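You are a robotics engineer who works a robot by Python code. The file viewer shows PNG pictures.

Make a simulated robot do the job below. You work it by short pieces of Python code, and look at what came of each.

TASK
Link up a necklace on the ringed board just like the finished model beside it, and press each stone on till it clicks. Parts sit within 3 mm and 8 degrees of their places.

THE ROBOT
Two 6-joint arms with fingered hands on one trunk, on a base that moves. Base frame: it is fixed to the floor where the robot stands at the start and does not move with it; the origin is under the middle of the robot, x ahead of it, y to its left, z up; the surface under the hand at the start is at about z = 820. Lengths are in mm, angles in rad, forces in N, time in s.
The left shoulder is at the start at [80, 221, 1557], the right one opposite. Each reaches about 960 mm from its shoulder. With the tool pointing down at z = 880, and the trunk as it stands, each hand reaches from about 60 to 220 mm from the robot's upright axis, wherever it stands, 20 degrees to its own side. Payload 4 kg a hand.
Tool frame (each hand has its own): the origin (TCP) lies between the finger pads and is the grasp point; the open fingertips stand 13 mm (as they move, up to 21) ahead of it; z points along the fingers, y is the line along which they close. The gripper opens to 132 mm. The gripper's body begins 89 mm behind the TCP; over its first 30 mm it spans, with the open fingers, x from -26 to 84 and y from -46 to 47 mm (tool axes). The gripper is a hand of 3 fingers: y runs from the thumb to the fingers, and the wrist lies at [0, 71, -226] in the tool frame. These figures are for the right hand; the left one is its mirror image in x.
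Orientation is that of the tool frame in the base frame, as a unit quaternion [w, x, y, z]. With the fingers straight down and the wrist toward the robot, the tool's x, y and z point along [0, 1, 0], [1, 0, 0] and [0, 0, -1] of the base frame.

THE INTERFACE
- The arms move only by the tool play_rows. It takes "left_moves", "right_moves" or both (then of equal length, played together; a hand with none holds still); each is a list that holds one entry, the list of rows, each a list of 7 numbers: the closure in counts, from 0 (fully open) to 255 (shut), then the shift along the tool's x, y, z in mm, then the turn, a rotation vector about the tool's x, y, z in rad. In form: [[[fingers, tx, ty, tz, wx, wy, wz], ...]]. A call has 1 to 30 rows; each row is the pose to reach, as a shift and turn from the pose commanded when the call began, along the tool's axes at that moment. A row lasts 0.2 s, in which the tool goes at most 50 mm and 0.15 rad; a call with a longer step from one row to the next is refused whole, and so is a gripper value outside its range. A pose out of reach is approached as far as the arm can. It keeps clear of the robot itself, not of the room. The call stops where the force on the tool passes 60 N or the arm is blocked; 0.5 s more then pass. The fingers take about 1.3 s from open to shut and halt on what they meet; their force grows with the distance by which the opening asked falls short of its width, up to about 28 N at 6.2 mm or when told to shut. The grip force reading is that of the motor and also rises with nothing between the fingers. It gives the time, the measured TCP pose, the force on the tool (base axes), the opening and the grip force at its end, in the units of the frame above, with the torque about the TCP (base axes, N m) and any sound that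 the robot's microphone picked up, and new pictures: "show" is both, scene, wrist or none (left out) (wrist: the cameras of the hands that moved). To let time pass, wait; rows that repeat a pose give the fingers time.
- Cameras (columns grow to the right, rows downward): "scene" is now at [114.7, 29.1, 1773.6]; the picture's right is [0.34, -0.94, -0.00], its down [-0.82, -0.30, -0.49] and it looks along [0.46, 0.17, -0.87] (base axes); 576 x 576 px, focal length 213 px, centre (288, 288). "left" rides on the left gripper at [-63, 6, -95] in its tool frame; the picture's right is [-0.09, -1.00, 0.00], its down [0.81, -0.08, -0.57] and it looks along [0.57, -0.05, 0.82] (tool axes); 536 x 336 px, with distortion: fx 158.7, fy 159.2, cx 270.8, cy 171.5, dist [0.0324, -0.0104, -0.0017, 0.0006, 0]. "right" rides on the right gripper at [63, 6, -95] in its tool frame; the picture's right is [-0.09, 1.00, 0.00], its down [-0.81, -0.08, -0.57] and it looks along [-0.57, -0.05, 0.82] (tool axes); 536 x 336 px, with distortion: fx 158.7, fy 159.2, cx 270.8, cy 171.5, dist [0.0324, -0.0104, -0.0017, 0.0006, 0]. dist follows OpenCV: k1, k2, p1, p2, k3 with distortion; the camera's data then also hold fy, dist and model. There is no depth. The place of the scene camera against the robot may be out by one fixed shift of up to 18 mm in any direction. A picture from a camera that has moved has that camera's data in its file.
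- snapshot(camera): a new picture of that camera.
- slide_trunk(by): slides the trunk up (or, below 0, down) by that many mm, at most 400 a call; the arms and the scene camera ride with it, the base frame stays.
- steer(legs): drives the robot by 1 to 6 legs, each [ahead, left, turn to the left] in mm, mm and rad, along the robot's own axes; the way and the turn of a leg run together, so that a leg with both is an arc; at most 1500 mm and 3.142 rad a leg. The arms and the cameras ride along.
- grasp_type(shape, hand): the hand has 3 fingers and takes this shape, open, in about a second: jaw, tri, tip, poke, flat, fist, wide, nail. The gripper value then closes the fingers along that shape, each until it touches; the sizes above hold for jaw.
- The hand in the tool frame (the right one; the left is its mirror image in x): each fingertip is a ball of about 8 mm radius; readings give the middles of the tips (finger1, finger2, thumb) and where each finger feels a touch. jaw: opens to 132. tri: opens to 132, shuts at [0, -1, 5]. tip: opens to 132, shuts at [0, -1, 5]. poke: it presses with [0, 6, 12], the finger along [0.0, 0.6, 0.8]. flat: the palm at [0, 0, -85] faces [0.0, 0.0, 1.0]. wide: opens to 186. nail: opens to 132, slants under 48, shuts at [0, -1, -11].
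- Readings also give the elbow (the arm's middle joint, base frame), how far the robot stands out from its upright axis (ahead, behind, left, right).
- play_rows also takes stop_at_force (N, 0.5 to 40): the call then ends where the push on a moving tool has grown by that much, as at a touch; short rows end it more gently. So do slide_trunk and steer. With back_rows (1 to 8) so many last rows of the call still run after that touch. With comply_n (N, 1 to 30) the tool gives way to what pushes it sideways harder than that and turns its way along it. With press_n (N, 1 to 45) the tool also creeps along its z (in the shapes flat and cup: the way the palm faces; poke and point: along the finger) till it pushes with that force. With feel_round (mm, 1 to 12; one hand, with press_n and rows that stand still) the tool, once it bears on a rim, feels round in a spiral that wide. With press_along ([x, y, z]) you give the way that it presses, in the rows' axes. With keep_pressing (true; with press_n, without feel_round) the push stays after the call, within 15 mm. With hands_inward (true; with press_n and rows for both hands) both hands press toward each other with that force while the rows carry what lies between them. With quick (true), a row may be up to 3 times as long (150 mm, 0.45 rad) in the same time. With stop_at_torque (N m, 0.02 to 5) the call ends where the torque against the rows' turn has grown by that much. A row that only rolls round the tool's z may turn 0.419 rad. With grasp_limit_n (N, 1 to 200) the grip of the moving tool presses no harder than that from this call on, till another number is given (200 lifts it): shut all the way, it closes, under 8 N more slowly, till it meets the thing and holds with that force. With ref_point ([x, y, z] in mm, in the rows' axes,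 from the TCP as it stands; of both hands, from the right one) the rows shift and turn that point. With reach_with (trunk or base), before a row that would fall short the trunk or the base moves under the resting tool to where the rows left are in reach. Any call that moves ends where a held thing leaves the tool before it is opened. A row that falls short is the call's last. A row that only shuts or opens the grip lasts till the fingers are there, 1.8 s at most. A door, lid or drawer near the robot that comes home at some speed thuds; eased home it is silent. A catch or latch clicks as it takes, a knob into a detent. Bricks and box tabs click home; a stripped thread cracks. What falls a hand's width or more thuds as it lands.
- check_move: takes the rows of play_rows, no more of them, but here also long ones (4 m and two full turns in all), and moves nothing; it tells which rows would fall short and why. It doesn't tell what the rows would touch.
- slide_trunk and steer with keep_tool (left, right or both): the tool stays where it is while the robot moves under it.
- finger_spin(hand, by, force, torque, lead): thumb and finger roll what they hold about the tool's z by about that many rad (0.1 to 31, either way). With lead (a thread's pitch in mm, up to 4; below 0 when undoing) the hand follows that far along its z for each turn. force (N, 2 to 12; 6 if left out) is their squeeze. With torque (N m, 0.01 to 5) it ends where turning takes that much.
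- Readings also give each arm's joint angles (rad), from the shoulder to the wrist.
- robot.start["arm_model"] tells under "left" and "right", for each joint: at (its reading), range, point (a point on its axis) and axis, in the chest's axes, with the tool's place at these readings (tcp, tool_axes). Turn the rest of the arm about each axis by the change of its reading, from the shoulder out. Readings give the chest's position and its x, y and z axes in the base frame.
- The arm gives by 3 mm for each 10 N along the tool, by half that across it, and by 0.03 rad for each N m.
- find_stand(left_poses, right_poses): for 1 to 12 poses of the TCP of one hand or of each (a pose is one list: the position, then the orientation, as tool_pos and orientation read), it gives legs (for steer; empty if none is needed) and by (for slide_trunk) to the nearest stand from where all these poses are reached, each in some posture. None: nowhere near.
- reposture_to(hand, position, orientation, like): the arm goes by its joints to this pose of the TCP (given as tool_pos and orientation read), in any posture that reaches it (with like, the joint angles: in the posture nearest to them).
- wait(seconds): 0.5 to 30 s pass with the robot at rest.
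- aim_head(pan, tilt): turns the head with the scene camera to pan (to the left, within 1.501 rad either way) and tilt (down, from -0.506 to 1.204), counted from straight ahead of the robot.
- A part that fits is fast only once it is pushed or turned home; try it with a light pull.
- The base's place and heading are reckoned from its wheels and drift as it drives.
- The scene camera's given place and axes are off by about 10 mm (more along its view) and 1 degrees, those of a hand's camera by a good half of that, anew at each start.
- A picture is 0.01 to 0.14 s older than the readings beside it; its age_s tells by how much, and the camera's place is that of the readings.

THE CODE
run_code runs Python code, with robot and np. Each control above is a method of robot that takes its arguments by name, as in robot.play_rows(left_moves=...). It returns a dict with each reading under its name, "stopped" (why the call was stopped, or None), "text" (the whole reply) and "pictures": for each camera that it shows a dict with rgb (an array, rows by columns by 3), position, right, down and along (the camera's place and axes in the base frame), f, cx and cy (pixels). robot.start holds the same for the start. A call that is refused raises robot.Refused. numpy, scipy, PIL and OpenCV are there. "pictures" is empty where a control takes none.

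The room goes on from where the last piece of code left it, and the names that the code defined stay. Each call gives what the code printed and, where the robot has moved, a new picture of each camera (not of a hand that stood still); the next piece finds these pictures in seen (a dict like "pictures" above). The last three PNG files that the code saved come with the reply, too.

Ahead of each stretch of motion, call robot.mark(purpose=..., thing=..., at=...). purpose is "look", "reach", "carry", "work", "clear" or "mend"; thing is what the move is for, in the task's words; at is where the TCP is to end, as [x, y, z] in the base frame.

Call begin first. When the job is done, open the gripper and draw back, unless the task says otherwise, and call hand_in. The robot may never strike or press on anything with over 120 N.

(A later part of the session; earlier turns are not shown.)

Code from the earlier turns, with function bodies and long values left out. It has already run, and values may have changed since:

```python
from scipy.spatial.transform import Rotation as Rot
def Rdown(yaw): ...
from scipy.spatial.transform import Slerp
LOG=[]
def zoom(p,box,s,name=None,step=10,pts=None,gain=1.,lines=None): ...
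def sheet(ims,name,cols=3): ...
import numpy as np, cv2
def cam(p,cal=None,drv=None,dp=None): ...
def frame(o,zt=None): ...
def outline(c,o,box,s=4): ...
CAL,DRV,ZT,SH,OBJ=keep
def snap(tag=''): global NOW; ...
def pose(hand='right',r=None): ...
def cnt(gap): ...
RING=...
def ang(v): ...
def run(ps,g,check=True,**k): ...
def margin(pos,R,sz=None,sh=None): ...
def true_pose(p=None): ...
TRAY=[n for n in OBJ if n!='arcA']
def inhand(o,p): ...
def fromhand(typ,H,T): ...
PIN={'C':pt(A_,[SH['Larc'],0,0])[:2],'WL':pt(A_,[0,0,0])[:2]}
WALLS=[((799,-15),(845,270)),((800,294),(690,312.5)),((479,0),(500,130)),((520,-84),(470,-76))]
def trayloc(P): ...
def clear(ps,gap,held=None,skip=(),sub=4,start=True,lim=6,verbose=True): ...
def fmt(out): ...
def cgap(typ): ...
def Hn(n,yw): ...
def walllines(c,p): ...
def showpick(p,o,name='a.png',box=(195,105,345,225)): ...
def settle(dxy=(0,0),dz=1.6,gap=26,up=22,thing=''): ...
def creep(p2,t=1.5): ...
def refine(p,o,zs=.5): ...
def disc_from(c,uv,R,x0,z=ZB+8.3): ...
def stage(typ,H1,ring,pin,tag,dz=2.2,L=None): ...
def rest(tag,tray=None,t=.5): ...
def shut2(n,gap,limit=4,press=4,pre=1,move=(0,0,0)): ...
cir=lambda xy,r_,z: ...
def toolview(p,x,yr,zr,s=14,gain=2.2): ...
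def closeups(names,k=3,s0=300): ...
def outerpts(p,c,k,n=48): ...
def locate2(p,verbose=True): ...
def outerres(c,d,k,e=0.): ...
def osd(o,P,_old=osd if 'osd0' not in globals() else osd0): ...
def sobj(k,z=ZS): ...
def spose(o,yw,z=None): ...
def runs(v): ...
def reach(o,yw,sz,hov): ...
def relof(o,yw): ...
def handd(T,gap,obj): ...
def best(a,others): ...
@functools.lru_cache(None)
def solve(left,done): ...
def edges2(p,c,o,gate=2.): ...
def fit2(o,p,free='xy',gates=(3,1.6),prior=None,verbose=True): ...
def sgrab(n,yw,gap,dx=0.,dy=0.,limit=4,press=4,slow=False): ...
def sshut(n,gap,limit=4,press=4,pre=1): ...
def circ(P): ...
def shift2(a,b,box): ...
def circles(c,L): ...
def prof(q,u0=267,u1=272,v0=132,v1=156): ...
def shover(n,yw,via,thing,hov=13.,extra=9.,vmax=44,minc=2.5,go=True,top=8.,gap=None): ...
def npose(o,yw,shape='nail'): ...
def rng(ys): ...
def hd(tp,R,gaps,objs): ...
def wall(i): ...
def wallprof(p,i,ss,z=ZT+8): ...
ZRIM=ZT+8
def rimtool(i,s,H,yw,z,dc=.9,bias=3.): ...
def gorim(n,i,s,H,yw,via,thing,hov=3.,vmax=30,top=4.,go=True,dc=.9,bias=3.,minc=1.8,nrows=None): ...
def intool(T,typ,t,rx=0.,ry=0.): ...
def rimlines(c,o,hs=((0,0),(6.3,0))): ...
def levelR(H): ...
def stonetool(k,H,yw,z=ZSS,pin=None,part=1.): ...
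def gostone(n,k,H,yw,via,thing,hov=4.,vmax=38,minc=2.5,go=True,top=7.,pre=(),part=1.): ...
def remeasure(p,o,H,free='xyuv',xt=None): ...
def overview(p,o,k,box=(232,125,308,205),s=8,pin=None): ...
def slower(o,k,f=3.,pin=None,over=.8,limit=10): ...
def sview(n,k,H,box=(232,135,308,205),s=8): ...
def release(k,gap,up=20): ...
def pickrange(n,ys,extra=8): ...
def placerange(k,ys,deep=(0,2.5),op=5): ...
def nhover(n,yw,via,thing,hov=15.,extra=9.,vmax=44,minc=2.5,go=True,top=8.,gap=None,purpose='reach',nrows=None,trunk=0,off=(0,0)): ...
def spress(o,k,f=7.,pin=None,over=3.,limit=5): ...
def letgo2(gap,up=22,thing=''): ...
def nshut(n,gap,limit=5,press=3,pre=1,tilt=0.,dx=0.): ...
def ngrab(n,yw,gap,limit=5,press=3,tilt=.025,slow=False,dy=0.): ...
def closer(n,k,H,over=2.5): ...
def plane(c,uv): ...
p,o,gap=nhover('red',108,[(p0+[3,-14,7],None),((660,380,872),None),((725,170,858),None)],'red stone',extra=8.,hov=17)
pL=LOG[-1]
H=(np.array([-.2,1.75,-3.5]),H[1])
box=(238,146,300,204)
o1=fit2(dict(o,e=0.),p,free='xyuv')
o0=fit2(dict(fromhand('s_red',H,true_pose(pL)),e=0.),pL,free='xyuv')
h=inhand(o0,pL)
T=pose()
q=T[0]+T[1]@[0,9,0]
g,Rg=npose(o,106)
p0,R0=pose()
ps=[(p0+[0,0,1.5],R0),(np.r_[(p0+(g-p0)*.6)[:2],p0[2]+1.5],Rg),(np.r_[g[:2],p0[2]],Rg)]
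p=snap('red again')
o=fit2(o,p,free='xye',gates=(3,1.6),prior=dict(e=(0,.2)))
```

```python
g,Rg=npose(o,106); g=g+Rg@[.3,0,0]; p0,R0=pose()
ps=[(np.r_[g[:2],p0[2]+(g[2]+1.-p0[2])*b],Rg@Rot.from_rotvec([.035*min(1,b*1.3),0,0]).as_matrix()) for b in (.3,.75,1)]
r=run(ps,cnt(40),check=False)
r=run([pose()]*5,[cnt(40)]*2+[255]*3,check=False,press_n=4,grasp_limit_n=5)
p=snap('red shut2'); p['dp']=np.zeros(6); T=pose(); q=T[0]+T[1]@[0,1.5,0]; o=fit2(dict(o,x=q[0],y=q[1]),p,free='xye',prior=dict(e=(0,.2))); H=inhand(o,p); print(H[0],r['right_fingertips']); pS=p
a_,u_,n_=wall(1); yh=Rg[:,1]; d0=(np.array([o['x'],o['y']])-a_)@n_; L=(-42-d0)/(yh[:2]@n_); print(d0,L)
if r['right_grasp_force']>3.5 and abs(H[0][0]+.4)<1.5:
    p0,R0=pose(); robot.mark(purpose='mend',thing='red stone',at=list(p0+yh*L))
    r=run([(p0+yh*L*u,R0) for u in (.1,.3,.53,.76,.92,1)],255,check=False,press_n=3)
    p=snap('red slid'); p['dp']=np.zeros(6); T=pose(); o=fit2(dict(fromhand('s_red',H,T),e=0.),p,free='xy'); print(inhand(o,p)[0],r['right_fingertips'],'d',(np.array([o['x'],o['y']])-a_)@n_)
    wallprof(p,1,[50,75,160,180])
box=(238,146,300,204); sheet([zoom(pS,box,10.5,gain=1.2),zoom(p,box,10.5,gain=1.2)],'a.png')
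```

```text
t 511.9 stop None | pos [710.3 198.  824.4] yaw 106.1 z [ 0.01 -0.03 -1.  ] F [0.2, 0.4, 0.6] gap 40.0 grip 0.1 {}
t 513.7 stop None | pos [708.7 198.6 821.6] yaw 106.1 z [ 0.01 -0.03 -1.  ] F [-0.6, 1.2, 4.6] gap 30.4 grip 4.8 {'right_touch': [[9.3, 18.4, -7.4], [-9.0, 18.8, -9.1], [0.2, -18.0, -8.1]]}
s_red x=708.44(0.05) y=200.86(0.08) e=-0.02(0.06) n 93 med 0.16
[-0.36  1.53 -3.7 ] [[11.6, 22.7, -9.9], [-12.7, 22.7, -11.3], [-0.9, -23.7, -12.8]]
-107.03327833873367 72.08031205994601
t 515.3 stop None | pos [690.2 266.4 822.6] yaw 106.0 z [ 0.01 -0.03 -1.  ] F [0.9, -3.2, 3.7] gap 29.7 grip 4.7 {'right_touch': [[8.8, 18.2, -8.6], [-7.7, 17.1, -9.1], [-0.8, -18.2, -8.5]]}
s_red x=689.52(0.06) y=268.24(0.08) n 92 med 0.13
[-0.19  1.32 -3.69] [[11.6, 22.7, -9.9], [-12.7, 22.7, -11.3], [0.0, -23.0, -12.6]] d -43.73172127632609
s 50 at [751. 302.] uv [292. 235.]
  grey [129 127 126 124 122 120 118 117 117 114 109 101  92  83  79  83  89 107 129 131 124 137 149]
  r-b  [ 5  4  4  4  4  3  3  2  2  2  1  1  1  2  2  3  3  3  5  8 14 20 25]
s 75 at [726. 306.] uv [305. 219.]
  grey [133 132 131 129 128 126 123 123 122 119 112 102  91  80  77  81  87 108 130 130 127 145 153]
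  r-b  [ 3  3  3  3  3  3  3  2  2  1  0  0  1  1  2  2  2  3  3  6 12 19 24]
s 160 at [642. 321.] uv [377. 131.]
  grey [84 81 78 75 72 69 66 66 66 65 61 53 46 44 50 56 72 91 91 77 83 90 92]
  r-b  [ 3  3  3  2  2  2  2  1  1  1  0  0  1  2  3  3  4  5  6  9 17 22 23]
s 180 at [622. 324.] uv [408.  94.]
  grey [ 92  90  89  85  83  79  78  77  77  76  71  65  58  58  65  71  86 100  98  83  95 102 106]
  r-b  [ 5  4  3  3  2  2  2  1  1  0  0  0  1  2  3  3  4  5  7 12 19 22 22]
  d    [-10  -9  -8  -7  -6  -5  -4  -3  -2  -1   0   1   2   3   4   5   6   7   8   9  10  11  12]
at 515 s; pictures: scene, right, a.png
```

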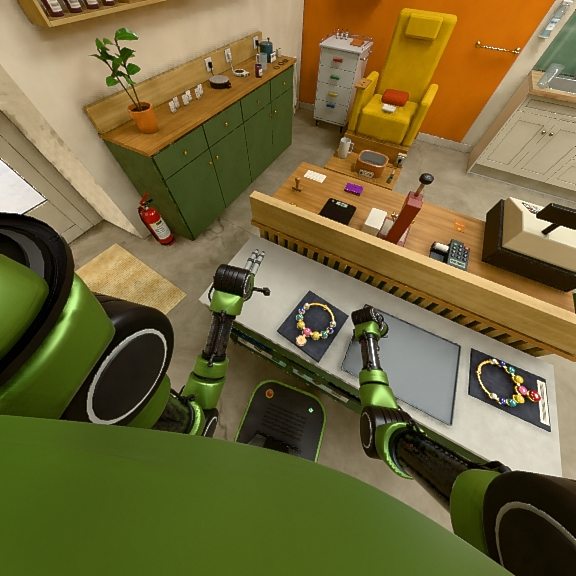

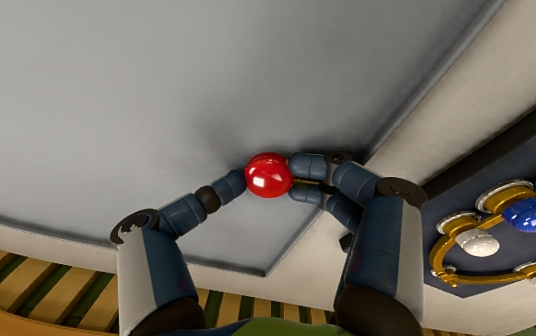

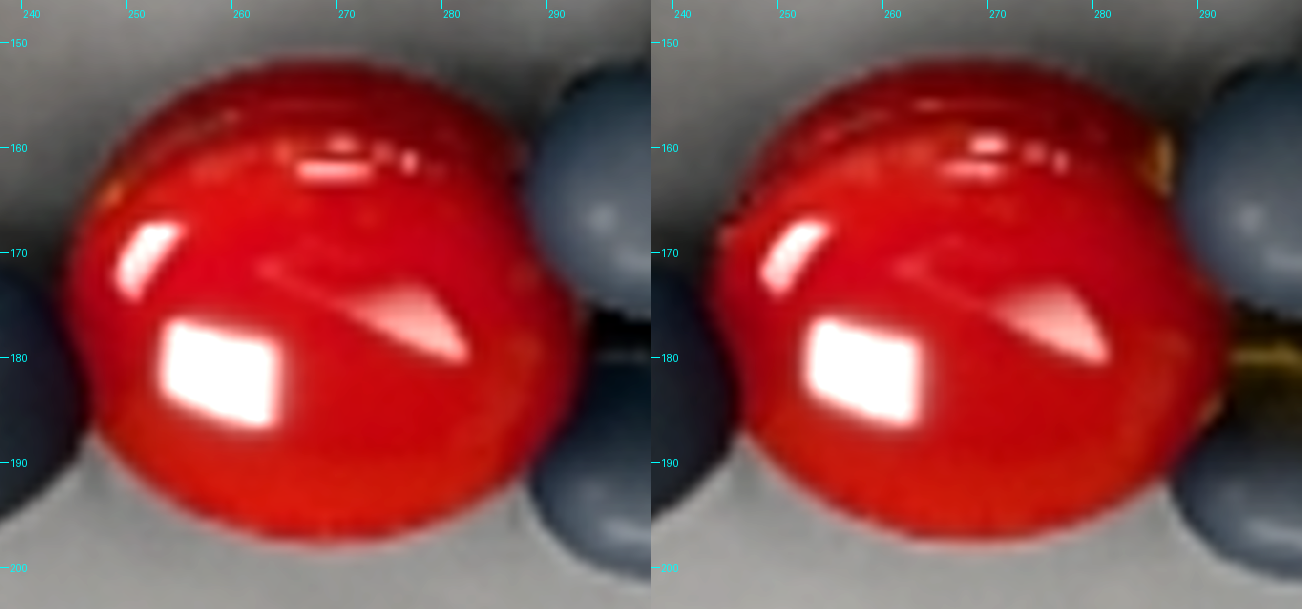

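```python
WALLS[1]=(tuple(np.array(WALLS[1][0])+n_*6.6),tuple(np.array(WALLS[1][1])+n_*6.6)); a_,u_,n_=wall(1)
d0=(np.array([o['x'],o['y']])-a_)@n_; L=.9+1.3-d0-.6; p0,R0=pose(); N_=np.r_[n_,0]; print(d0,L)
ps=[(p0+N_*L*u+[0,0,z],R0) for u,z in ((.04,5.5),(.2,12),(.53,14),(.87,13.5),(1,11.5),(1,8.6))]
print(fmt(clear([(a-[0,0,2.2],R) for a,R in ps[:5]],31,('s_red',H),skip=['red'],start=False,verbose=False)))
robot.mark(purpose='carry',thing='red stone',at=list(ps[-1][0]))
r=run(ps,255,check=False); print(r['right_fingertips'],r['right_moment'])
pA=p; p=snap('red on rim'); p['dp']=np.zeros(6); T=pose(); o=fit2(dict(fromhand('s_red',H,T),e=0.),p,free='xyuv'); h=inhand(o,p); print(h[0],h[1][:,2],'d',(np.array([o['x'],o['y']])-a_)@n_,'over rim',o['z']-ZRIM)
wallprof(p,1,[45,65,150,170])
box=(238,146,300,204); sheet([zoom(pA,box,10.5,gain=1.2),zoom(p,box,10.5,gain=1.2)],'a.png')
```

```text
-50.331721276326086 51.93172127632609
{'hand-rim': (2.6, 1.8), 'held-rim': (1.9, 4.0)}
t 516.9 stop stopped in row 6 (right hand): the held thing left the tool; the commanded pose is now the measured one | pos [696.4 314.7 834.6] yaw 106.1 z [ 0.01 -0.03 -1.  ] F [-0.4, 0.9, 0.7] gap 25.0 grip 4.7 {'right_touch': [[9.5, 15.6, -8.9], None, [4.2, -17.2, -3.3]]}
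  >> ['stopped in row 6 (right hand): the held thing left the tool; the commanded pose is now the measured one']
[[12.1, 21.2, -11.5], [-12.3, 19.8, -11.8], [-0.7, -20.3, -13.4]] [0.02, -0.02, 0.0]
s_red x=695.83(0.14) y=317.59(0.30) tx=-0.13(0.05) ty=-0.06(0.02) n 32 med 0.40
[ 0.24  3.19 -3.76] [ 0.02  0.11 -0.99] d -0.6173785847286358 over rim 4.207028428582021
s 45 at [757. 308.] uv [250. 217.]
  grey [133 131 129 127 123 121 119 115 109  95  88 112 141 134 108 116 131 131 132 134 139 145 148]
  r-b  [ 5  5  5  4  3  2  1  1  0  1  2  2  4  6 11 17 22 24 25 26 27 28 29]
s 65 at [737. 311.] uv [256. 204.]
  grey [127 126 125 124 122 121 119 114 105  89  87 116 142 129 101 127 134 135 138 141 147 152 155]
  r-b  [ 3  3  2  2  2  1  1  1  1  1  2  2  3  6 11 17 20 22 23 24 25 26 27]
s 150 at [653. 325.] uv [299. 116.]
  grey [ 99  99  97  93  91  90  90  86  77  73 102 120 104  65  43  45  49  50  55  68  71  76  79]
  r-b  [ 3  4  4  3  2  1  0  0  1  2  3  4  6 10 16 20 21 21 23 24 25 25 24]
s 170 at [633. 329.] uv [316.  80.]
  grey [102 101 101  99  96  94  92  86  74  75 103 111  93  60  70  74  79  82  94  98 103 106 110]
  r-b  [ 3  3  3  3  1  1  0  0  1  3  4  5  6 11 16 17 18 19 21 23 23 23 22]
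  d    [-10  -9  -8  -7  -6  -5  -4  -3  -2  -1   0   1   2   3   4   5   6   7   8   9  10  11  12]
at 517 s; pictures: scene, right, a.png
```

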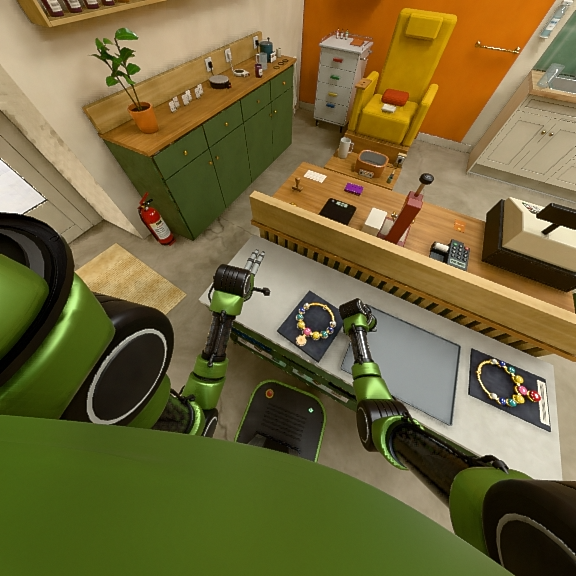

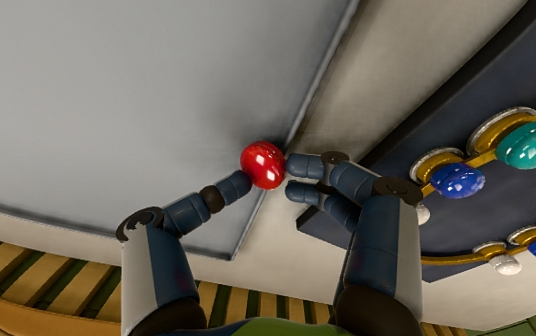

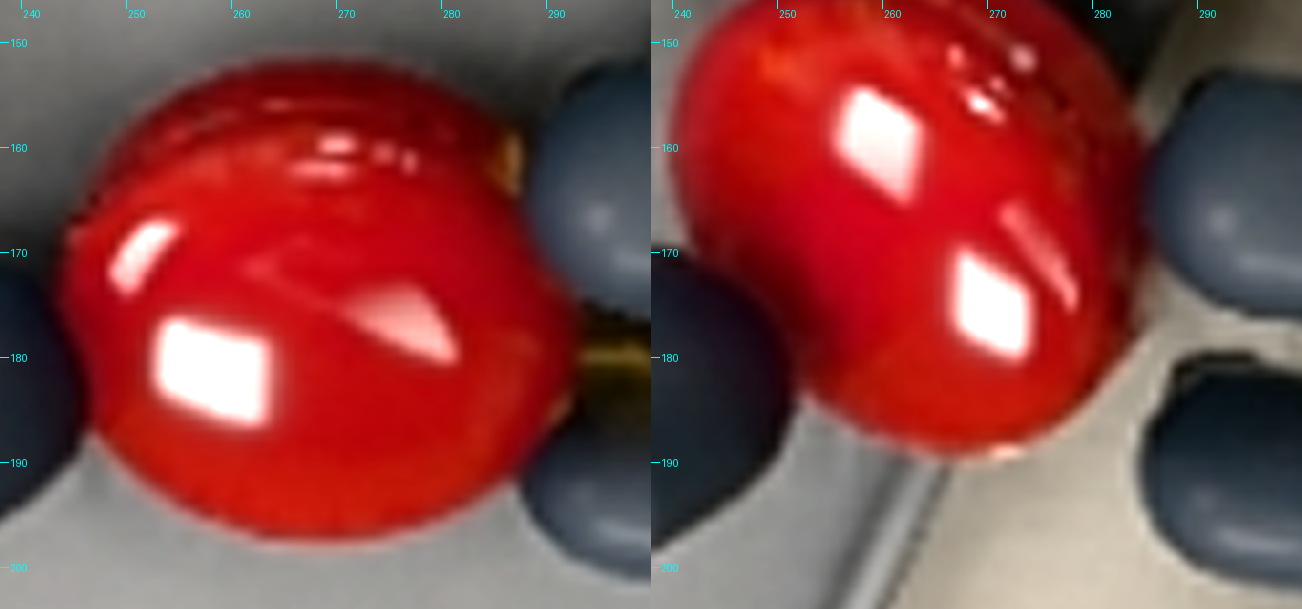

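```python
c=cam(p,dp=p['dp']); T=pose(); box=(228,130,304,200); print(T[0])
def leaning(s,d,th):
    # bottom centre at wall coordinates (s,d), low edge on the tray floor, raised toward the wall
    xy=a_+u_*s+n_*d; w=np.cross([0,0,1.],np.r_[-n_,0])*th
    return dict(typ='s_red',x=xy[0],y=xy[1],z=ZT+SH['Rred']*np.sin(th),a=0.,tx=w[0],ty=w[1],e=0.)
s0=(T[0][:2]-a_)@u_; print(s0)
best_=None
for th in (15,22,29,36):
    o0=leaning(s0+4,-3,np.radians(th)); o1=fit2(o0,p,free='xy',gates=(6,4,2.5,1.6),verbose=False); o2=fit2(o1,p,free='xyuv',gates=(2.5,1.6))
    t,R=frame(o2); print(th,'tilt %.1f'%np.degrees(np.arccos(R[2,2])),'dir %.0f'%ang(R[:2,2]),'s,d',(t[:2]-a_)@u_,(t[:2]-a_)@n_,'z',t[2]-ZT,'in hand',inhand(o2,p)[0])
    if th==22: ob=o2
sheet([zoom(p,box,9,gain=1.3),zoom(p,box,9,gain=1.3,lines=rimlines(c,ob)+outline(c,ob,box)+walllines(c,p))],'a.png')
```

```text
[696.98 314.47 834.07]
104.98891095013735
s_red x=693.95(0.08) y=311.94(0.07) tx=0.47(0.01) ty=-0.03(0.01) n 88 med 0.18
15 tilt 26.8 dir -93 s,d 107.55949914141856 -6.500962690153663 z 4.605893512239959 in hand [ 3.62 -1.46  4.01]
s_red x=692.65(0.08) y=312.20(0.06) tx=0.47(0.01) ty=0.03(0.01) n 100 med 0.17
22 tilt 26.8 dir -86 s,d 108.88505242973568 -6.460776728074836 z 6.666426257670651 in hand [ 4.79 -0.92  1.93]
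s_red x=691.29(0.07) y=312.37(0.06) tx=0.47(0.01) ty=0.09(0.01) n 97 med 0.14
29 tilt 27.6 dir -79 s,d 110.24810767971712 -6.510420845782547 z 8.627577942263201 in hand [ 6.04 -0.44 -0.05]
s_red x=690.11(0.07) y=312.49(0.06) tx=0.49(0.01) ty=0.13(0.01) n 101 med 0.20
36 tilt 29.1 dir -75 s,d 111.43577816756226 -6.591112517086771 z 10.46011231148725 in hand [ 7.15 -0.06 -1.9 ]
at 517 s; pictures: a.png
```

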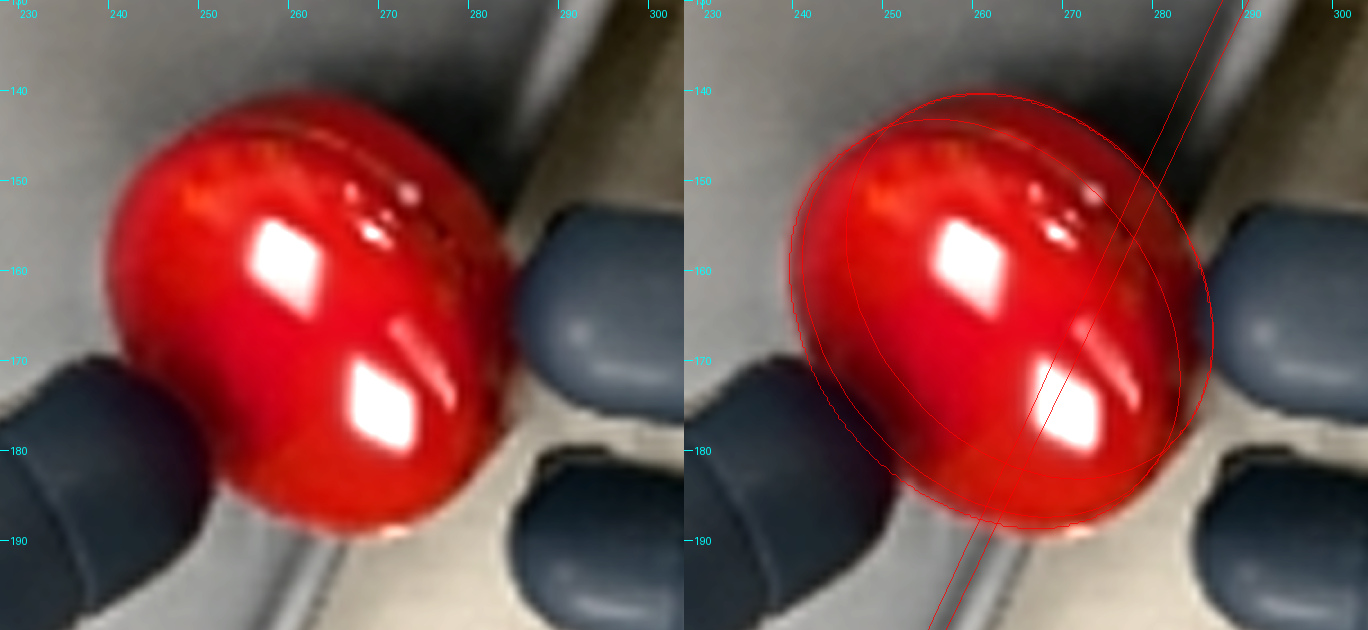

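```python
def leanpose(o,yw,depth=1.3,tiltx=0.):
    t,R=frame(o); ax=R[:,2]; w=np.cross([0,0,1.],ax); w=w/np.linalg.norm(w)*np.arccos(ax[2])
    Rg=Rot.from_rotvec(w).as_matrix()@Rdown(np.radians(yw))@Rot.from_rotvec([tiltx,0,0]).as_matrix(); return t-Rg@[0,cgap(o['typ'])[1]+.4,-3-depth],Rg
oo=leaning(110,-5.7,np.radians(20))
for yw in (150,155,160,165,170): g,Rg=leanpose(oo,yw); print(yw,[float(v) for v in margin(g,Rg)],[float(v) for v in margin(g-Rg[:,2]*20,Rg)])
p0,R0=pose(); robot.mark(purpose='mend',thing='red stone',at=list(p0+[0,0,7]))
r=run([(p0,R0),(p0+[0,0,1],R0),(p0+[0,0,4],R0),(p0+[0,0,8],R0)],[cnt(32),cnt(42),cnt(42),cnt(42)],check=False)
p=snap('red leaning'); p['dp']=np.zeros(6); c=cam(p,dp=p['dp']); box=(225,120,305,195)
def leanfit(p,o):
    for it in range(3):
        o=fit2(o,p,free='xyuv',gates=(4,2.5,1.6) if it==0 else (1.6,),verbose=it==2); t,R=frame(o); th=np.arccos(R[2,2]); z=ZT+SH['Rred']*np.sin(th); c=cam(p,dp=p['dp']); v=t-c['position']; t2=c['position']+v*(z-c['position'][2])/v[2]; o.update(x=t2[0],y=t2[1],z=z)
    t,R=frame(o); print('tilt %.1f'%np.degrees(np.arccos(R[2,2])),'dir %.0f'%ang(R[:2,2]),'s,d',(t[:2]-a_)@u_,(t[:2]-a_)@n_,'z',t[2]-ZT,'in hand',inhand(o,p)[0],inhand(o,p)[1][:,2]); return o
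o=leanfit(p,oo); wallprof(p,1,[45,65,150,170])
sheet([zoom(p,box,8.5,gain=1.3),zoom(p,box,8.5,gain=1.3,lines=rimlines(c,o)+outline(c,o,box)+walllines(c,p))],'a.png')
```

```text
150 [73.7, 30.4, 136.0] [70.5, 28.4, 152.0]
155 [75.8, 22.1, 136.0] [72.5, 20.5, 152.0]
160 [77.5, 13.1, 135.0] [74.1, 11.9, 151.0]
165 [78.6, 3.5, 134.0] [75.2, 2.9, 150.0]
170 [79.1, -6.4, 133.0] [75.6, -6.5, 149.0]
t 519.0 stop None | pos [696.9 313.6 841.3] yaw 106.1 z [ 0.01 -0.03 -1.  ] F [0.4, 0.2, -0.8] gap 41.6 grip 0.0 {}
s_red x=690.51(0.07) y=313.01(0.06) tx=0.37(0.02) ty=-0.05(0.01) n 122 med 0.18
tilt 21.3 dir -98 s,d 111.17615810829174 -6.029273202416758 z 6.450140788595945 in hand [6.32 1.35 9.  ] [ 0.15 -0.36 -0.92]
s 45 at [757. 308.] uv [252. 212.]
  grey [139 138 137 135 132 128 126 123 120 112  99  95 121 146 134 110 123 131 134 136 139 145 151]
  r-b  [ 5  5  4  4  4  3  2  1  1  1  1  2  3  5  8 14 19 23 24 25 27 28 29]
s 65 at [737. 311.] uv [258. 199.]
  grey [138 136 135 134 132 130 128 124 118 107  90  90 125 147 126 104 127 136 138 141 144 151 155]
  r-b  [ 4  4  3  3  3  2  2  1  1  1  1  2  3  4  7 13 18 21 23 24 25 26 26]
s 150 at [653. 325.] uv [299. 113.]
  grey [108 108 106 104 101 100 100  98  92  80  78 107 124 105  69  72  76  83  86  92 100 102 105]
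  r-b  [ 3  3  4  4  2  1  1  0 -1  0  1  3  4  6 10 16 18 19 20 22 23 24 24]
s 170 at [633. 329.] uv [315.  79.]
  grey [110 109 108 107 104 102  99  97  89  77  80 110 118  96  63  72  77  82  85  98 102 107 111]
  r-b  [ 3  3  3  4  3  1  0  0  0  1  3  4  5  7 12 16 18 19 20 22 23 24 24]
  d    [-10  -9  -8  -7  -6  -5  -4  -3  -2  -1   0   1   2   3   4   5   6   7   8   9  10  11  12]
at 519 s; pictures: scene, right, a.png
```

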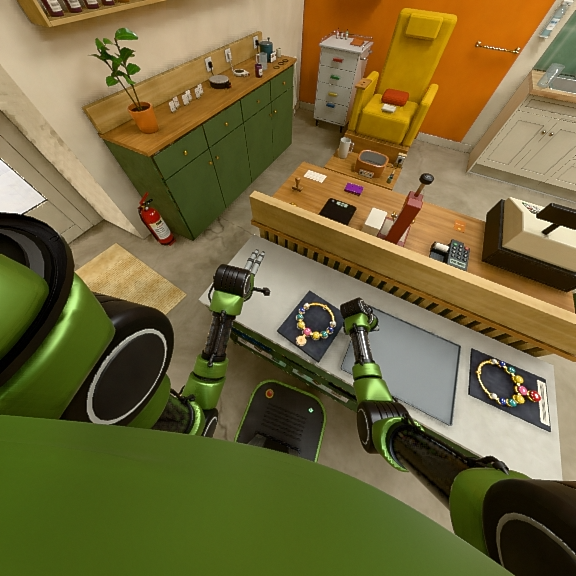

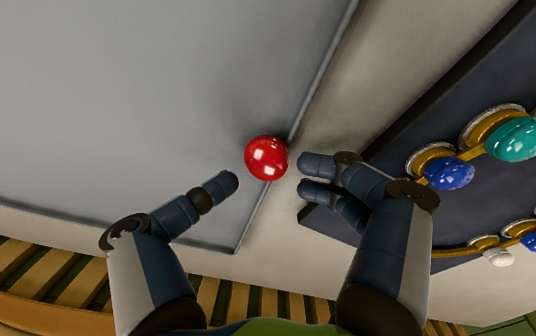

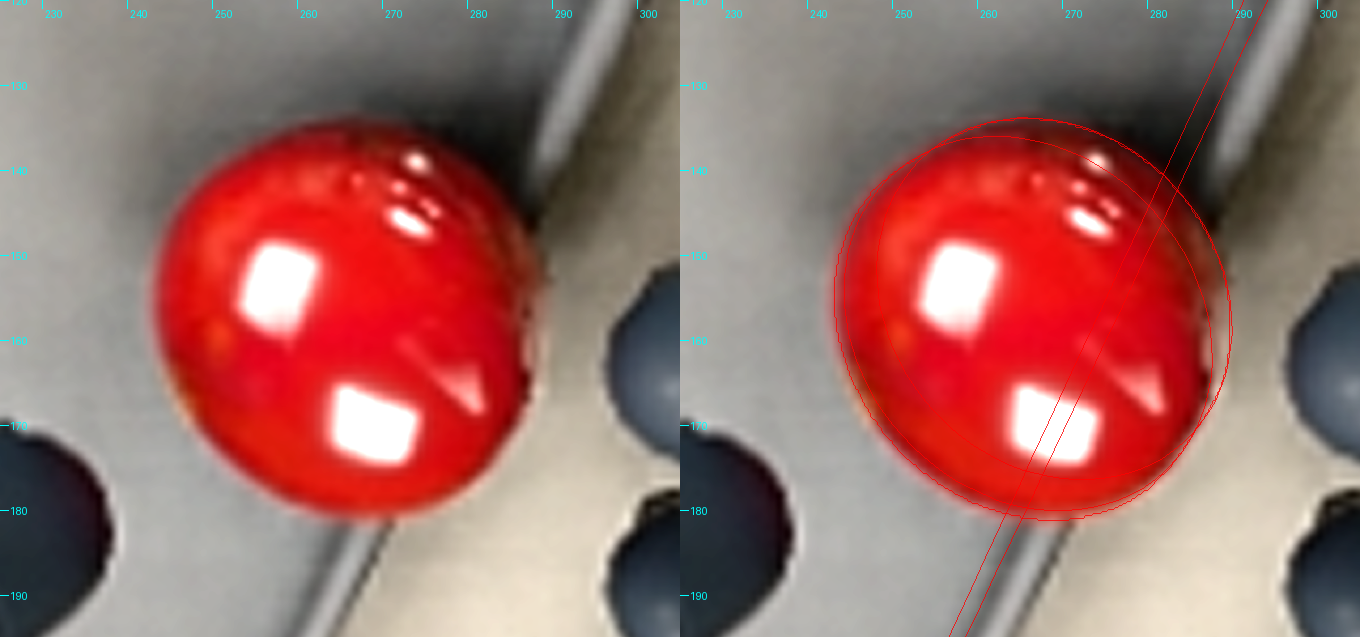

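```python
th=np.radians(19.6); t,R=frame(o); w=np.cross([0,0,1.],np.r_[-n_,0])*th; o.update(tx=w[0],ty=w[1],z=ZT+17.8*np.sin(th)); OBJ['red']=o
if 'red' not in TRAY: TRAY.append('red')
g,Rg=leanpose(o,160); p0,R0=pose(); hv=g-Rg[:,2]*13
us=np.array([.07,.2,.34,.48,.62,.76,.88,.96,1]); S_=Slerp([0,1],Rot.from_matrix(np.array([R0,Rg])))
ps=[(p0+(hv-p0)*min(1,u*1.1)+[0,0,5*np.sin(np.pi*u)],S_(u).as_matrix()) for u in us]
print(g,hv,fmt(clear(ps,41,verbose=False)),'| down',fmt(clear([(hv,Rg),(g,Rg)],41,start=False,verbose=False)),np.degrees(Rot.from_matrix(R0.T@Rg).magnitude()))
robot.mark(purpose='mend',thing='red stone',at=list(g))
r=run(ps,cnt(41))
p=snap('red lean hover'); p['dp']=np.zeros(6); c=cam(p,dp=p['dp']); box=(215,120,325,215)
o2=leanfit(p,o); o3=fit2(o,p,free='xy',gates=(4,2.5,1.6)); print(inhand(o3,p)[0]); wallprof(p,1,[30,45,175,190])
sheet([zoom(p,box,6.3,gain=1.3),zoom(p,box,6.3,gain=1.3,lines=rimlines(c,o3)+outline(c,o3,box)+walllines(c,p))],'a.png')
```

```text
[692.   313.97 827.34] [691.27 309.67 839.59] {} | down {'hand-rim': (2.9, 1.0), 'hand-red': (4.0, 1.0)} 57.54226716880776
ik err max 0.1 qmin [-0.3  -0.12  0.    1.34 -0.72 -1.39 -2.78] qmax [ 0.03  0.06  0.    1.54  0.11 -0.7  -1.51] end [ 0.03 -0.12  0.    1.51  0.11 -0.7  -2.78]
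t 521.2 stop None | pos [692.1 309.2 841.6] yaw 160.3 z [ 0.06  0.33 -0.94] F [0.4, 0.1, 0.9] gap 41.7 grip 0.1 {}
s_red x=689.65(0.09) y=313.41(0.10) tx=0.39(0.02) ty=-0.09(0.02) n 128 med 0.20
tilt 23.0 dir -102 s,d 112.24701003009044 -6.813972698385149 z 6.944745626156873 in hand [1.15 2.32 8.11] [ 0.06 -0.   -1.  ]
s_red x=689.55(0.08) y=313.25(0.09) n 128 med 0.33
[0.63 2.29 9.32]
s 30 at [772. 305.] uv [185. 188.]
  grey [112 111 108 103  96  89  81  75  75  78  79  82  88  91  88  80  72  63  54  44  35  27  21]
  r-b  [ 2  2  1  1  1  1  1  1  1  1  2  2  3  4  6  9 11 13 14 14 13 12 12]
s 45 at [757. 308.] uv [200. 185.]
  grey [115 114 110 105  98  89  81  79  77  74  71  68  61  47  34  31  31  31  32  33  33  34  34]
  r-b  [  2   1   1   0   0   1   1   2   1  -1  -3  -6  -8  -9 -10 -10 -10  -9  -8  -7  -7  -6  -6]
s 175 at [629. 330.] uv [351. 152.]
  grey [66 62 57 49 42 37 37 36 34 33 35 36 30 25 33 38 31 25 22 15 14 15 15]
  r-b  [ 0  0  0  0  1  1  2  3  5  6  7  9 10 11 12 12 12 12 12 12 12 12 12]
s 190 at [614. 332.] uv [372. 147.]
  grey [ 74  69  64  58  51  48  50  52  53  56  66  78  82  92 122 142 143 135 129 127 122 119 118]
  r-b  [ 1  1  1  1  2  2  3  3  4  4  4  5  8 12 17 21 23 24 24 24 24 23 23]
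  d    [-10  -9  -8  -7  -6  -5  -4  -3  -2  -1   0   1   2   3   4   5   6   7   8   9  10  11  12]
at 521 s; pictures: scene, right, a.png
```

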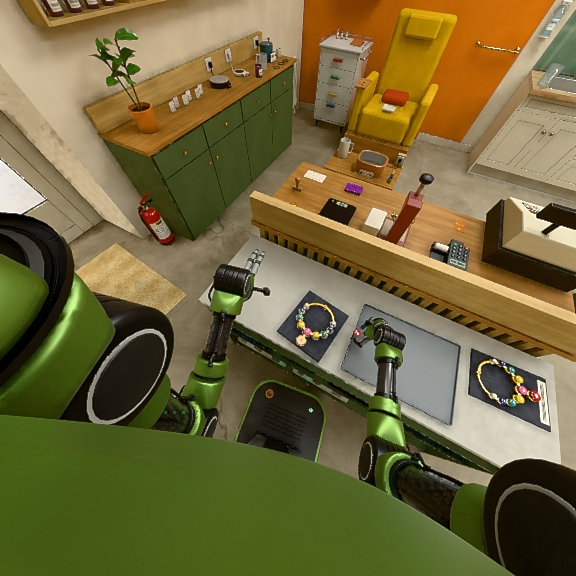

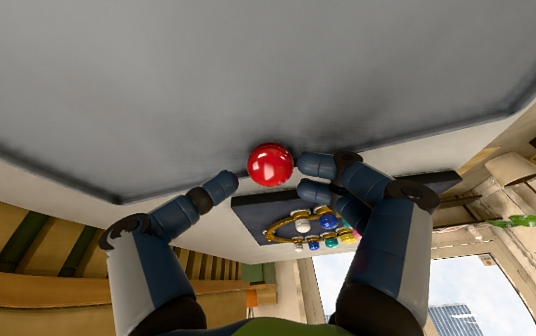

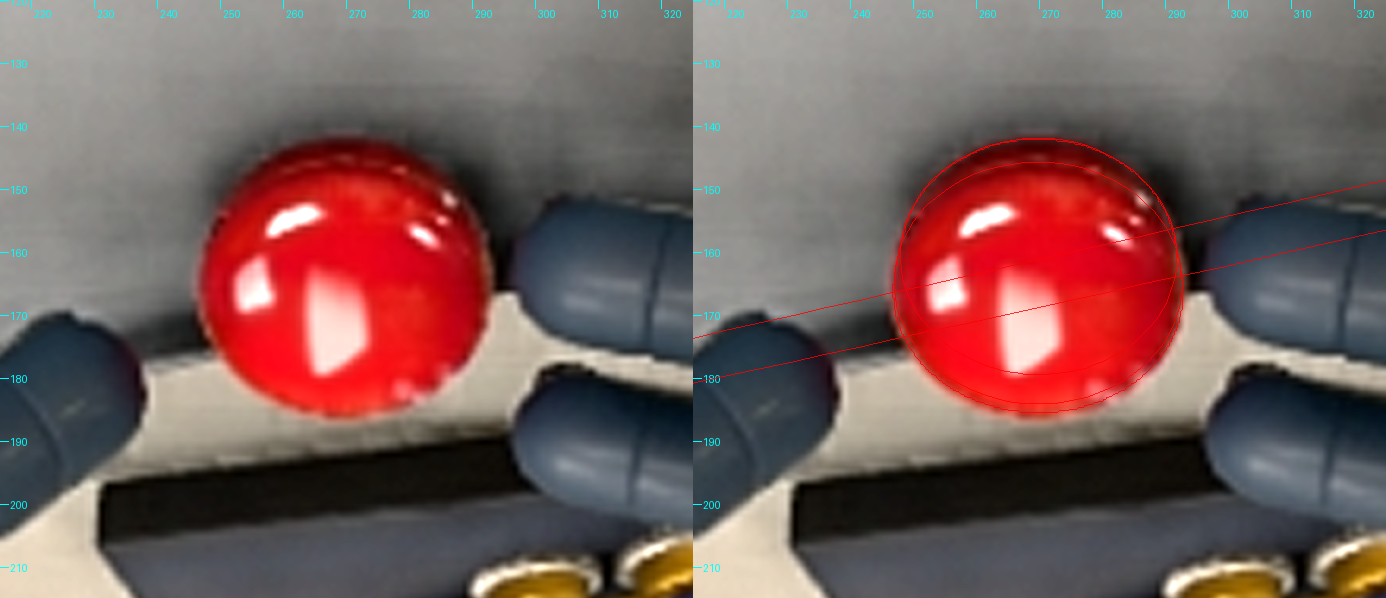

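```python
p0,R0=pose(); robot.mark(purpose='reach',thing='red stone',at=list(p0+R0@[.9,1,13.5]))
ps=[(p0+R0@[.9,1.,z],R0) for z in (2,6,9.5,11.5,13,14.3)]
r=run(ps,cnt(40),check=False,stop_at_force=2); print(r['right_fingertips'])
p=snap('red lean down'); p['dp']=np.zeros(6); c=cam(p,dp=p['dp']); box=(215,130,325,215)
o2=leanfit(p,o3); o4=fit2(dict(o3),p,free='xye',gates=(4,2.5,1.6),prior=dict(e=(0,.3))); print(inhand(o4,p)[0],R0.T@(pose()[0]-p0))
sheet([zoom(p,box,6.3,gain=1.3),zoom(p,box,6.3,gain=1.3,lines=rimlines(c,o4)+outline(c,o4,box)+walllines(c,p))],'a.png')
```

```text
t 523.8 stop stopped in row 6 (right hand): the force on the tool changed by as much as was asked; the commanded pose now lies on the row's line, as far along as the tool got | pos [691.9 313.6 827.5] yaw 160.3 z [ 0.06  0.33 -0.94] F [0.0, 1.0, 0.1] gap 41.0 grip 0.0 {}
  >> ["stopped in row 6 (right hand): the force on the tool changed by as much as was asked; the commanded pose now lies on the row's line, as far along as the tool got"]
[[11.5, 27.7, -10.7], [-12.0, 28.5, -11.1], [0.0, -29.5, -12.7]]
s_red x=689.97(0.06) y=311.64(0.08) tx=0.39(0.01) ty=-0.05(0.01) n 138 med 0.16
tilt 22.7 dir -97 s,d 111.59982095322182 -8.235348209046093 z 6.881593732996521 in hand [ 0.25  1.25 -6.55] [ 0.05 -0.04 -1.  ]
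s_red x=690.13(0.06) y=311.85(0.09) e=0.24(0.06) n 138 med 0.28
[-0.44  1.1  -5.35] [ 2.12  0.18 14.25]
at 524 s; pictures: scene, right, a.png
```

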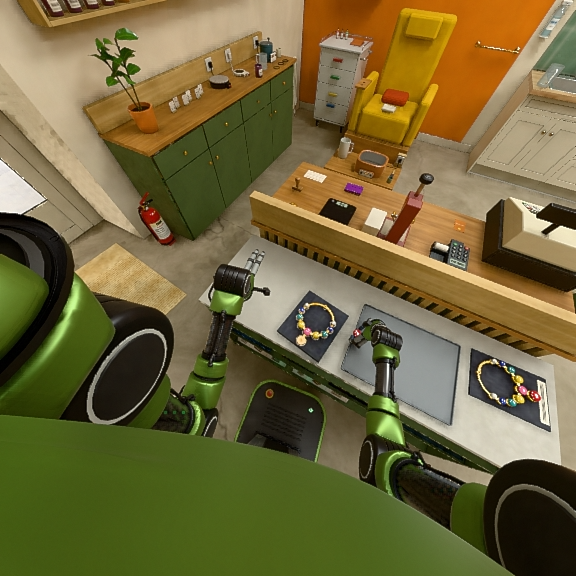

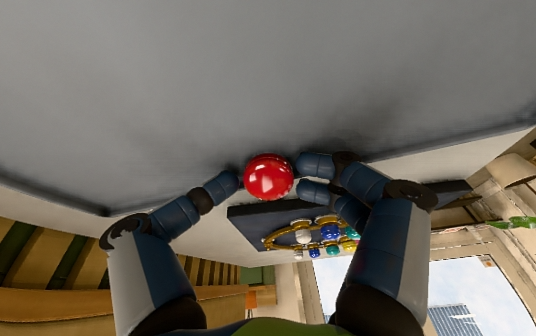

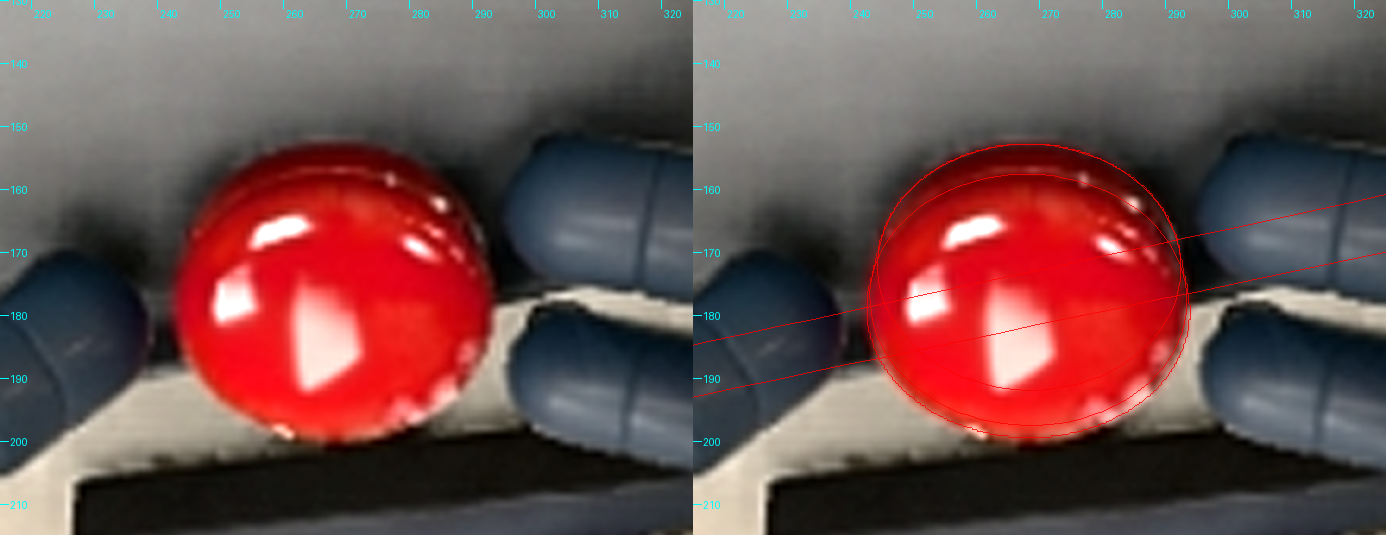

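```python
pD=p
r=run([pose()]*3,255,check=False,grasp_limit_n=6); print(r['right_fingertips'])
if r['right_grasp_force']<4: r=run([pose()]*2,255,check=False)
pS=snap('red shut3'); pS['dp']=np.zeros(6)
p0,R0=pose(); robot.mark(purpose='carry',thing='red stone',at=list(p0+[0,0,13]))
if r['right_grasp_force']>4 and all(t is not None for t in r['right_touch']):
    r=run([(p0+[0,0,z],R0) for z in (3,8,13)],255,check=False); print(r['right_fingertips'],circ(r['right_fingertips']))
p=snap('red lifted3'); p['dp']=np.zeros(6); c=cam(p,dp=p['dp']); T=pose()
o0,_=intool(T,'s_red',(0,1.3,-5.8)); o0['e']=0.; o1=fit2(o0,p,free='xyuv',gates=(3,1.6)); h=inhand(o1,p); print(h[0],h[1][:,2])
box=(236,146,302,208); sheet([zoom(pS,box,10,gain=1.2),zoom(p,box,10,gain=1.2,lines=rimlines(c,o1))],'a.png')
```

```text
t 525.0 stop None | pos [692.2 312.4 826.1] yaw 160.2 z [ 0.06  0.33 -0.94] F [0.5, 1.7, 0.4] gap 28.8 grip 5.8 {'right_touch': [[11.1, 18.1, -10.0], [-7.4, 18.3, -6.9], [0.1, -15.8, -12.5]]}
[[12.4, 22.6, -10.3], [-12.4, 22.7, -10.2], [0.3, -23.5, -11.6]]
t 526.1 stop None | pos [691.6 314.  839.9] yaw 160.2 z [ 0.06  0.33 -0.94] F [-0.5, -0.6, -0.3] gap 28.8 grip 4.4 {'right_touch': [[9.0, 16.8, -10.6], [-6.5, 18.3, -10.1], [0.5, -15.7, -11.2]]}
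[[12.4, 22.6, -10.3], [-12.4, 22.7, -10.2], [0.3, -23.5, -11.6]] (array([-0.09,  1.24]), np.float64(24.74237927947998))
s_red x=688.92(0.08) y=312.95(0.09) tx=0.41(0.01) ty=-0.10(0.02) n 95 med 0.13
[-0.68  2.15 -5.51] [ 0.08  0.   -1.  ]
at 526 s; pictures: scene, right, a.png
```

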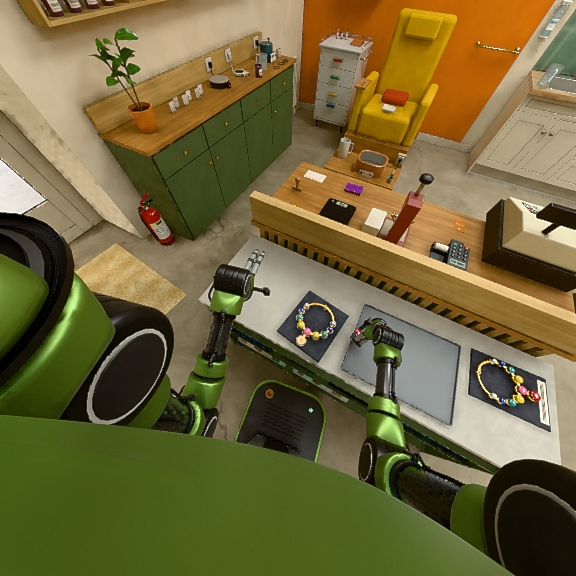

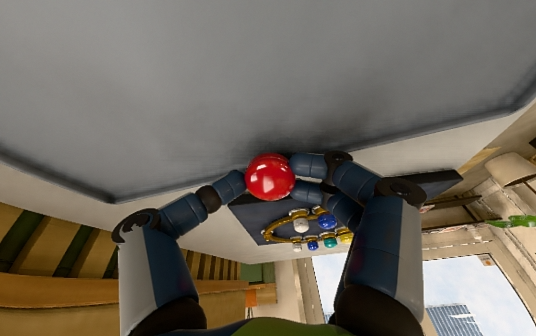

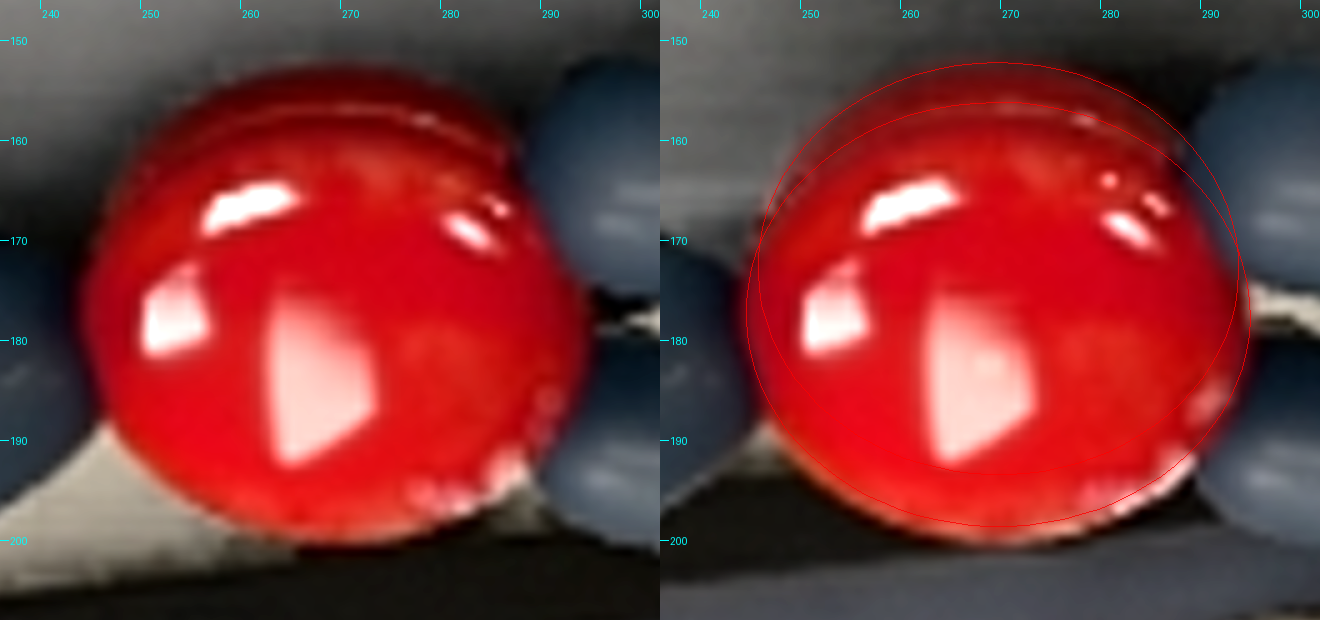

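```python
_,H=intool(T,'s_red',(-.5,1.9,-5.6),0.,np.radians(-3.7)); print(H[1][:,2])
p,o=gostone('red','R',H,112,[((672,335,848),None),((615,395,856),None),((578,470,862),None),((-4,-20,8),'e')],'red stone',vmax=30,hov=5.5,top=6.5,part=1.)
o1,h=remeasure(p,o,H)
overview(p,o,'R',box=(229,127,309,207),s=8); print(RING['R'],PIN['R'])
```

```text
[ 0.06  0.   -1.  ]
13 rows {} to [581.56 530.88 853.88] 112 (np.float64(12.1), np.float64(106.7), 96)
  seated {'hand-pend': (2.3, 0.0)} | open {'hand-pend': (4.7, 0.0), 'hand-sYR': (5.0, 0.0)} (np.float64(13.8), np.float64(107.9), 88)
ik err max 0.2 qmin [-0.89 -0.19  0.    1.26 -0.7  -1.82 -2.55] qmax [-0.06  0.16  0.    1.64 -0.08 -0.71 -1.14] end [-0.89  0.16  0.    1.26 -0.59 -1.8  -1.14]
t 529.5 stop None | pos [580.3 531.2 856.1] yaw 112.1 z [-0.06 -0.02 -1.  ] F [0.9, 0.1, 0.1] gap 29.5 grip 4.6 {'right_touch': [[8.2, 16.8, -11.8], [-7.0, 16.9, -11.2], [0.6, -16.4, -12.5]]}
located2: dp [ 0.38 -0.08 -0.2  -0.19 -0.17 -0.75] e 0.11 n 102 med 0.19 ['C', 'WL', 'BL', 'TL', 'YL', 'YR', 'TR', 'BR', 'R']
stone off pin [-1.7   0.06] over tip 6.9 tips [[12.4, 22.6, -10.3], [-11.7, 21.8, -11.5], [0.3, -23.5, -11.6]]
s_red x=580.28(0.07) y=532.65(0.09) tx=0.02(0.02) ty=-0.02(0.02) e=-0.09(0.12) n 92 med 0.16
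in hand [-0.67  1.42 -5.61] axis [ 0.09 -0.   -1.  ] was [-0.5  1.9 -5.6] [ 0.06  0.   -1.  ]
[582.32 533.32] [581.64 532.97]
at 530 s; pictures: scene, right, a.png
```

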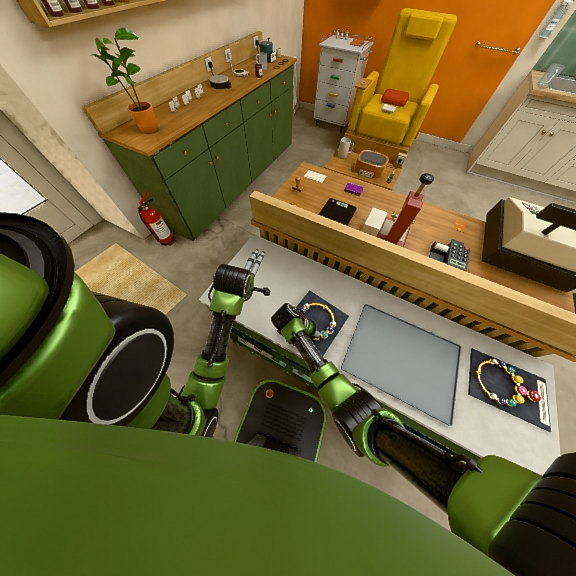

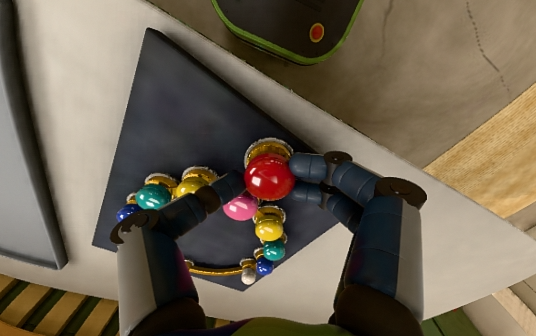

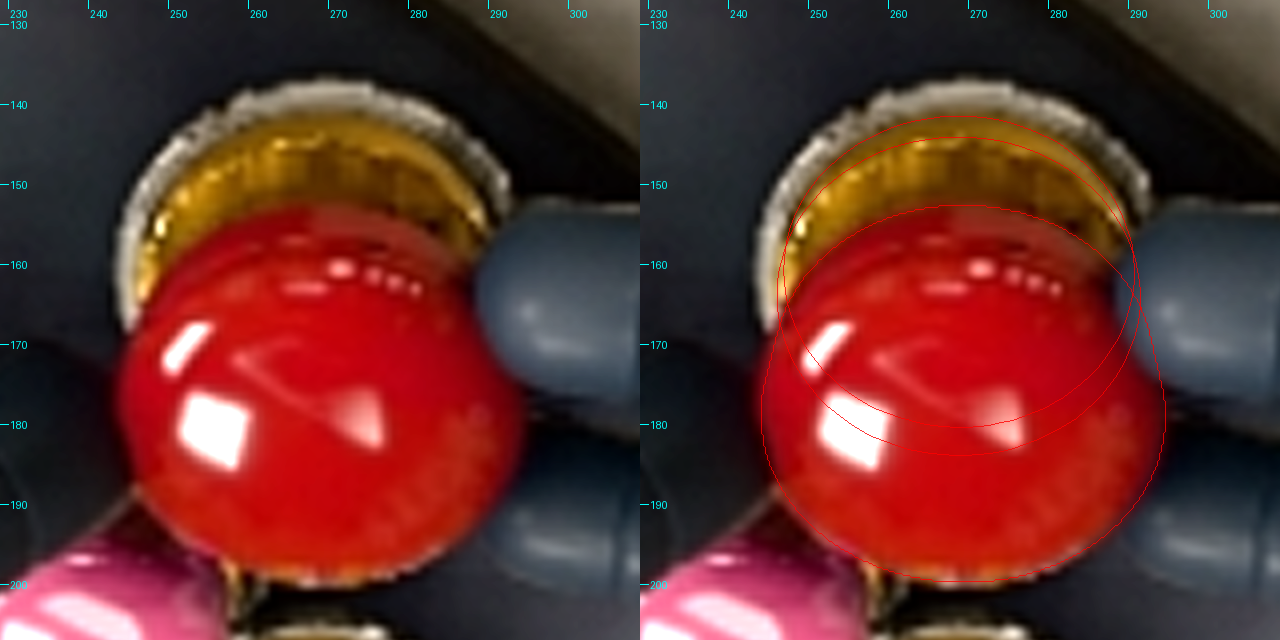

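```python
o.update(x=(o['x']+o1['x'])/2,y=(o['y']+o1['y'])/2)
r=spress(o,'R',over=3.5,limit=10); print(r['right_moment'])
p,o=sview('red','R',H,box=(229,132,309,207),s=8)
```

```text
t 531.6 stop None | pos [582.6 530.2 842.7] yaw 112.1 z [-0.06 -0.02 -1.  ] F [-0.9, 1.0, 3.2] gap 29.3 grip 10.1 {'right_touch': [[8.9, 17.0, -12.1], [-8.9, 17.4, -9.2], [0.2, -15.8, -12.8]]}
[0.03, 0.0, 0.01]
located2: dp [-0.19 -0.66 -0.11  0.29 -0.31  0.69] e 0.10 n 88 med 0.21 ['WL', 'BL', 'TL', 'YL', 'P', 'YR', 'TR', 'BR', 'R']
stone off pin [ 0.38 -0.58] over seat -1.7 tips [[11.9, 22.4, -12.3], [-11.7, 21.8, -11.5], [0.2, -23.0, -13.5]]
at 532 s; pictures: scene, right, a.png
```

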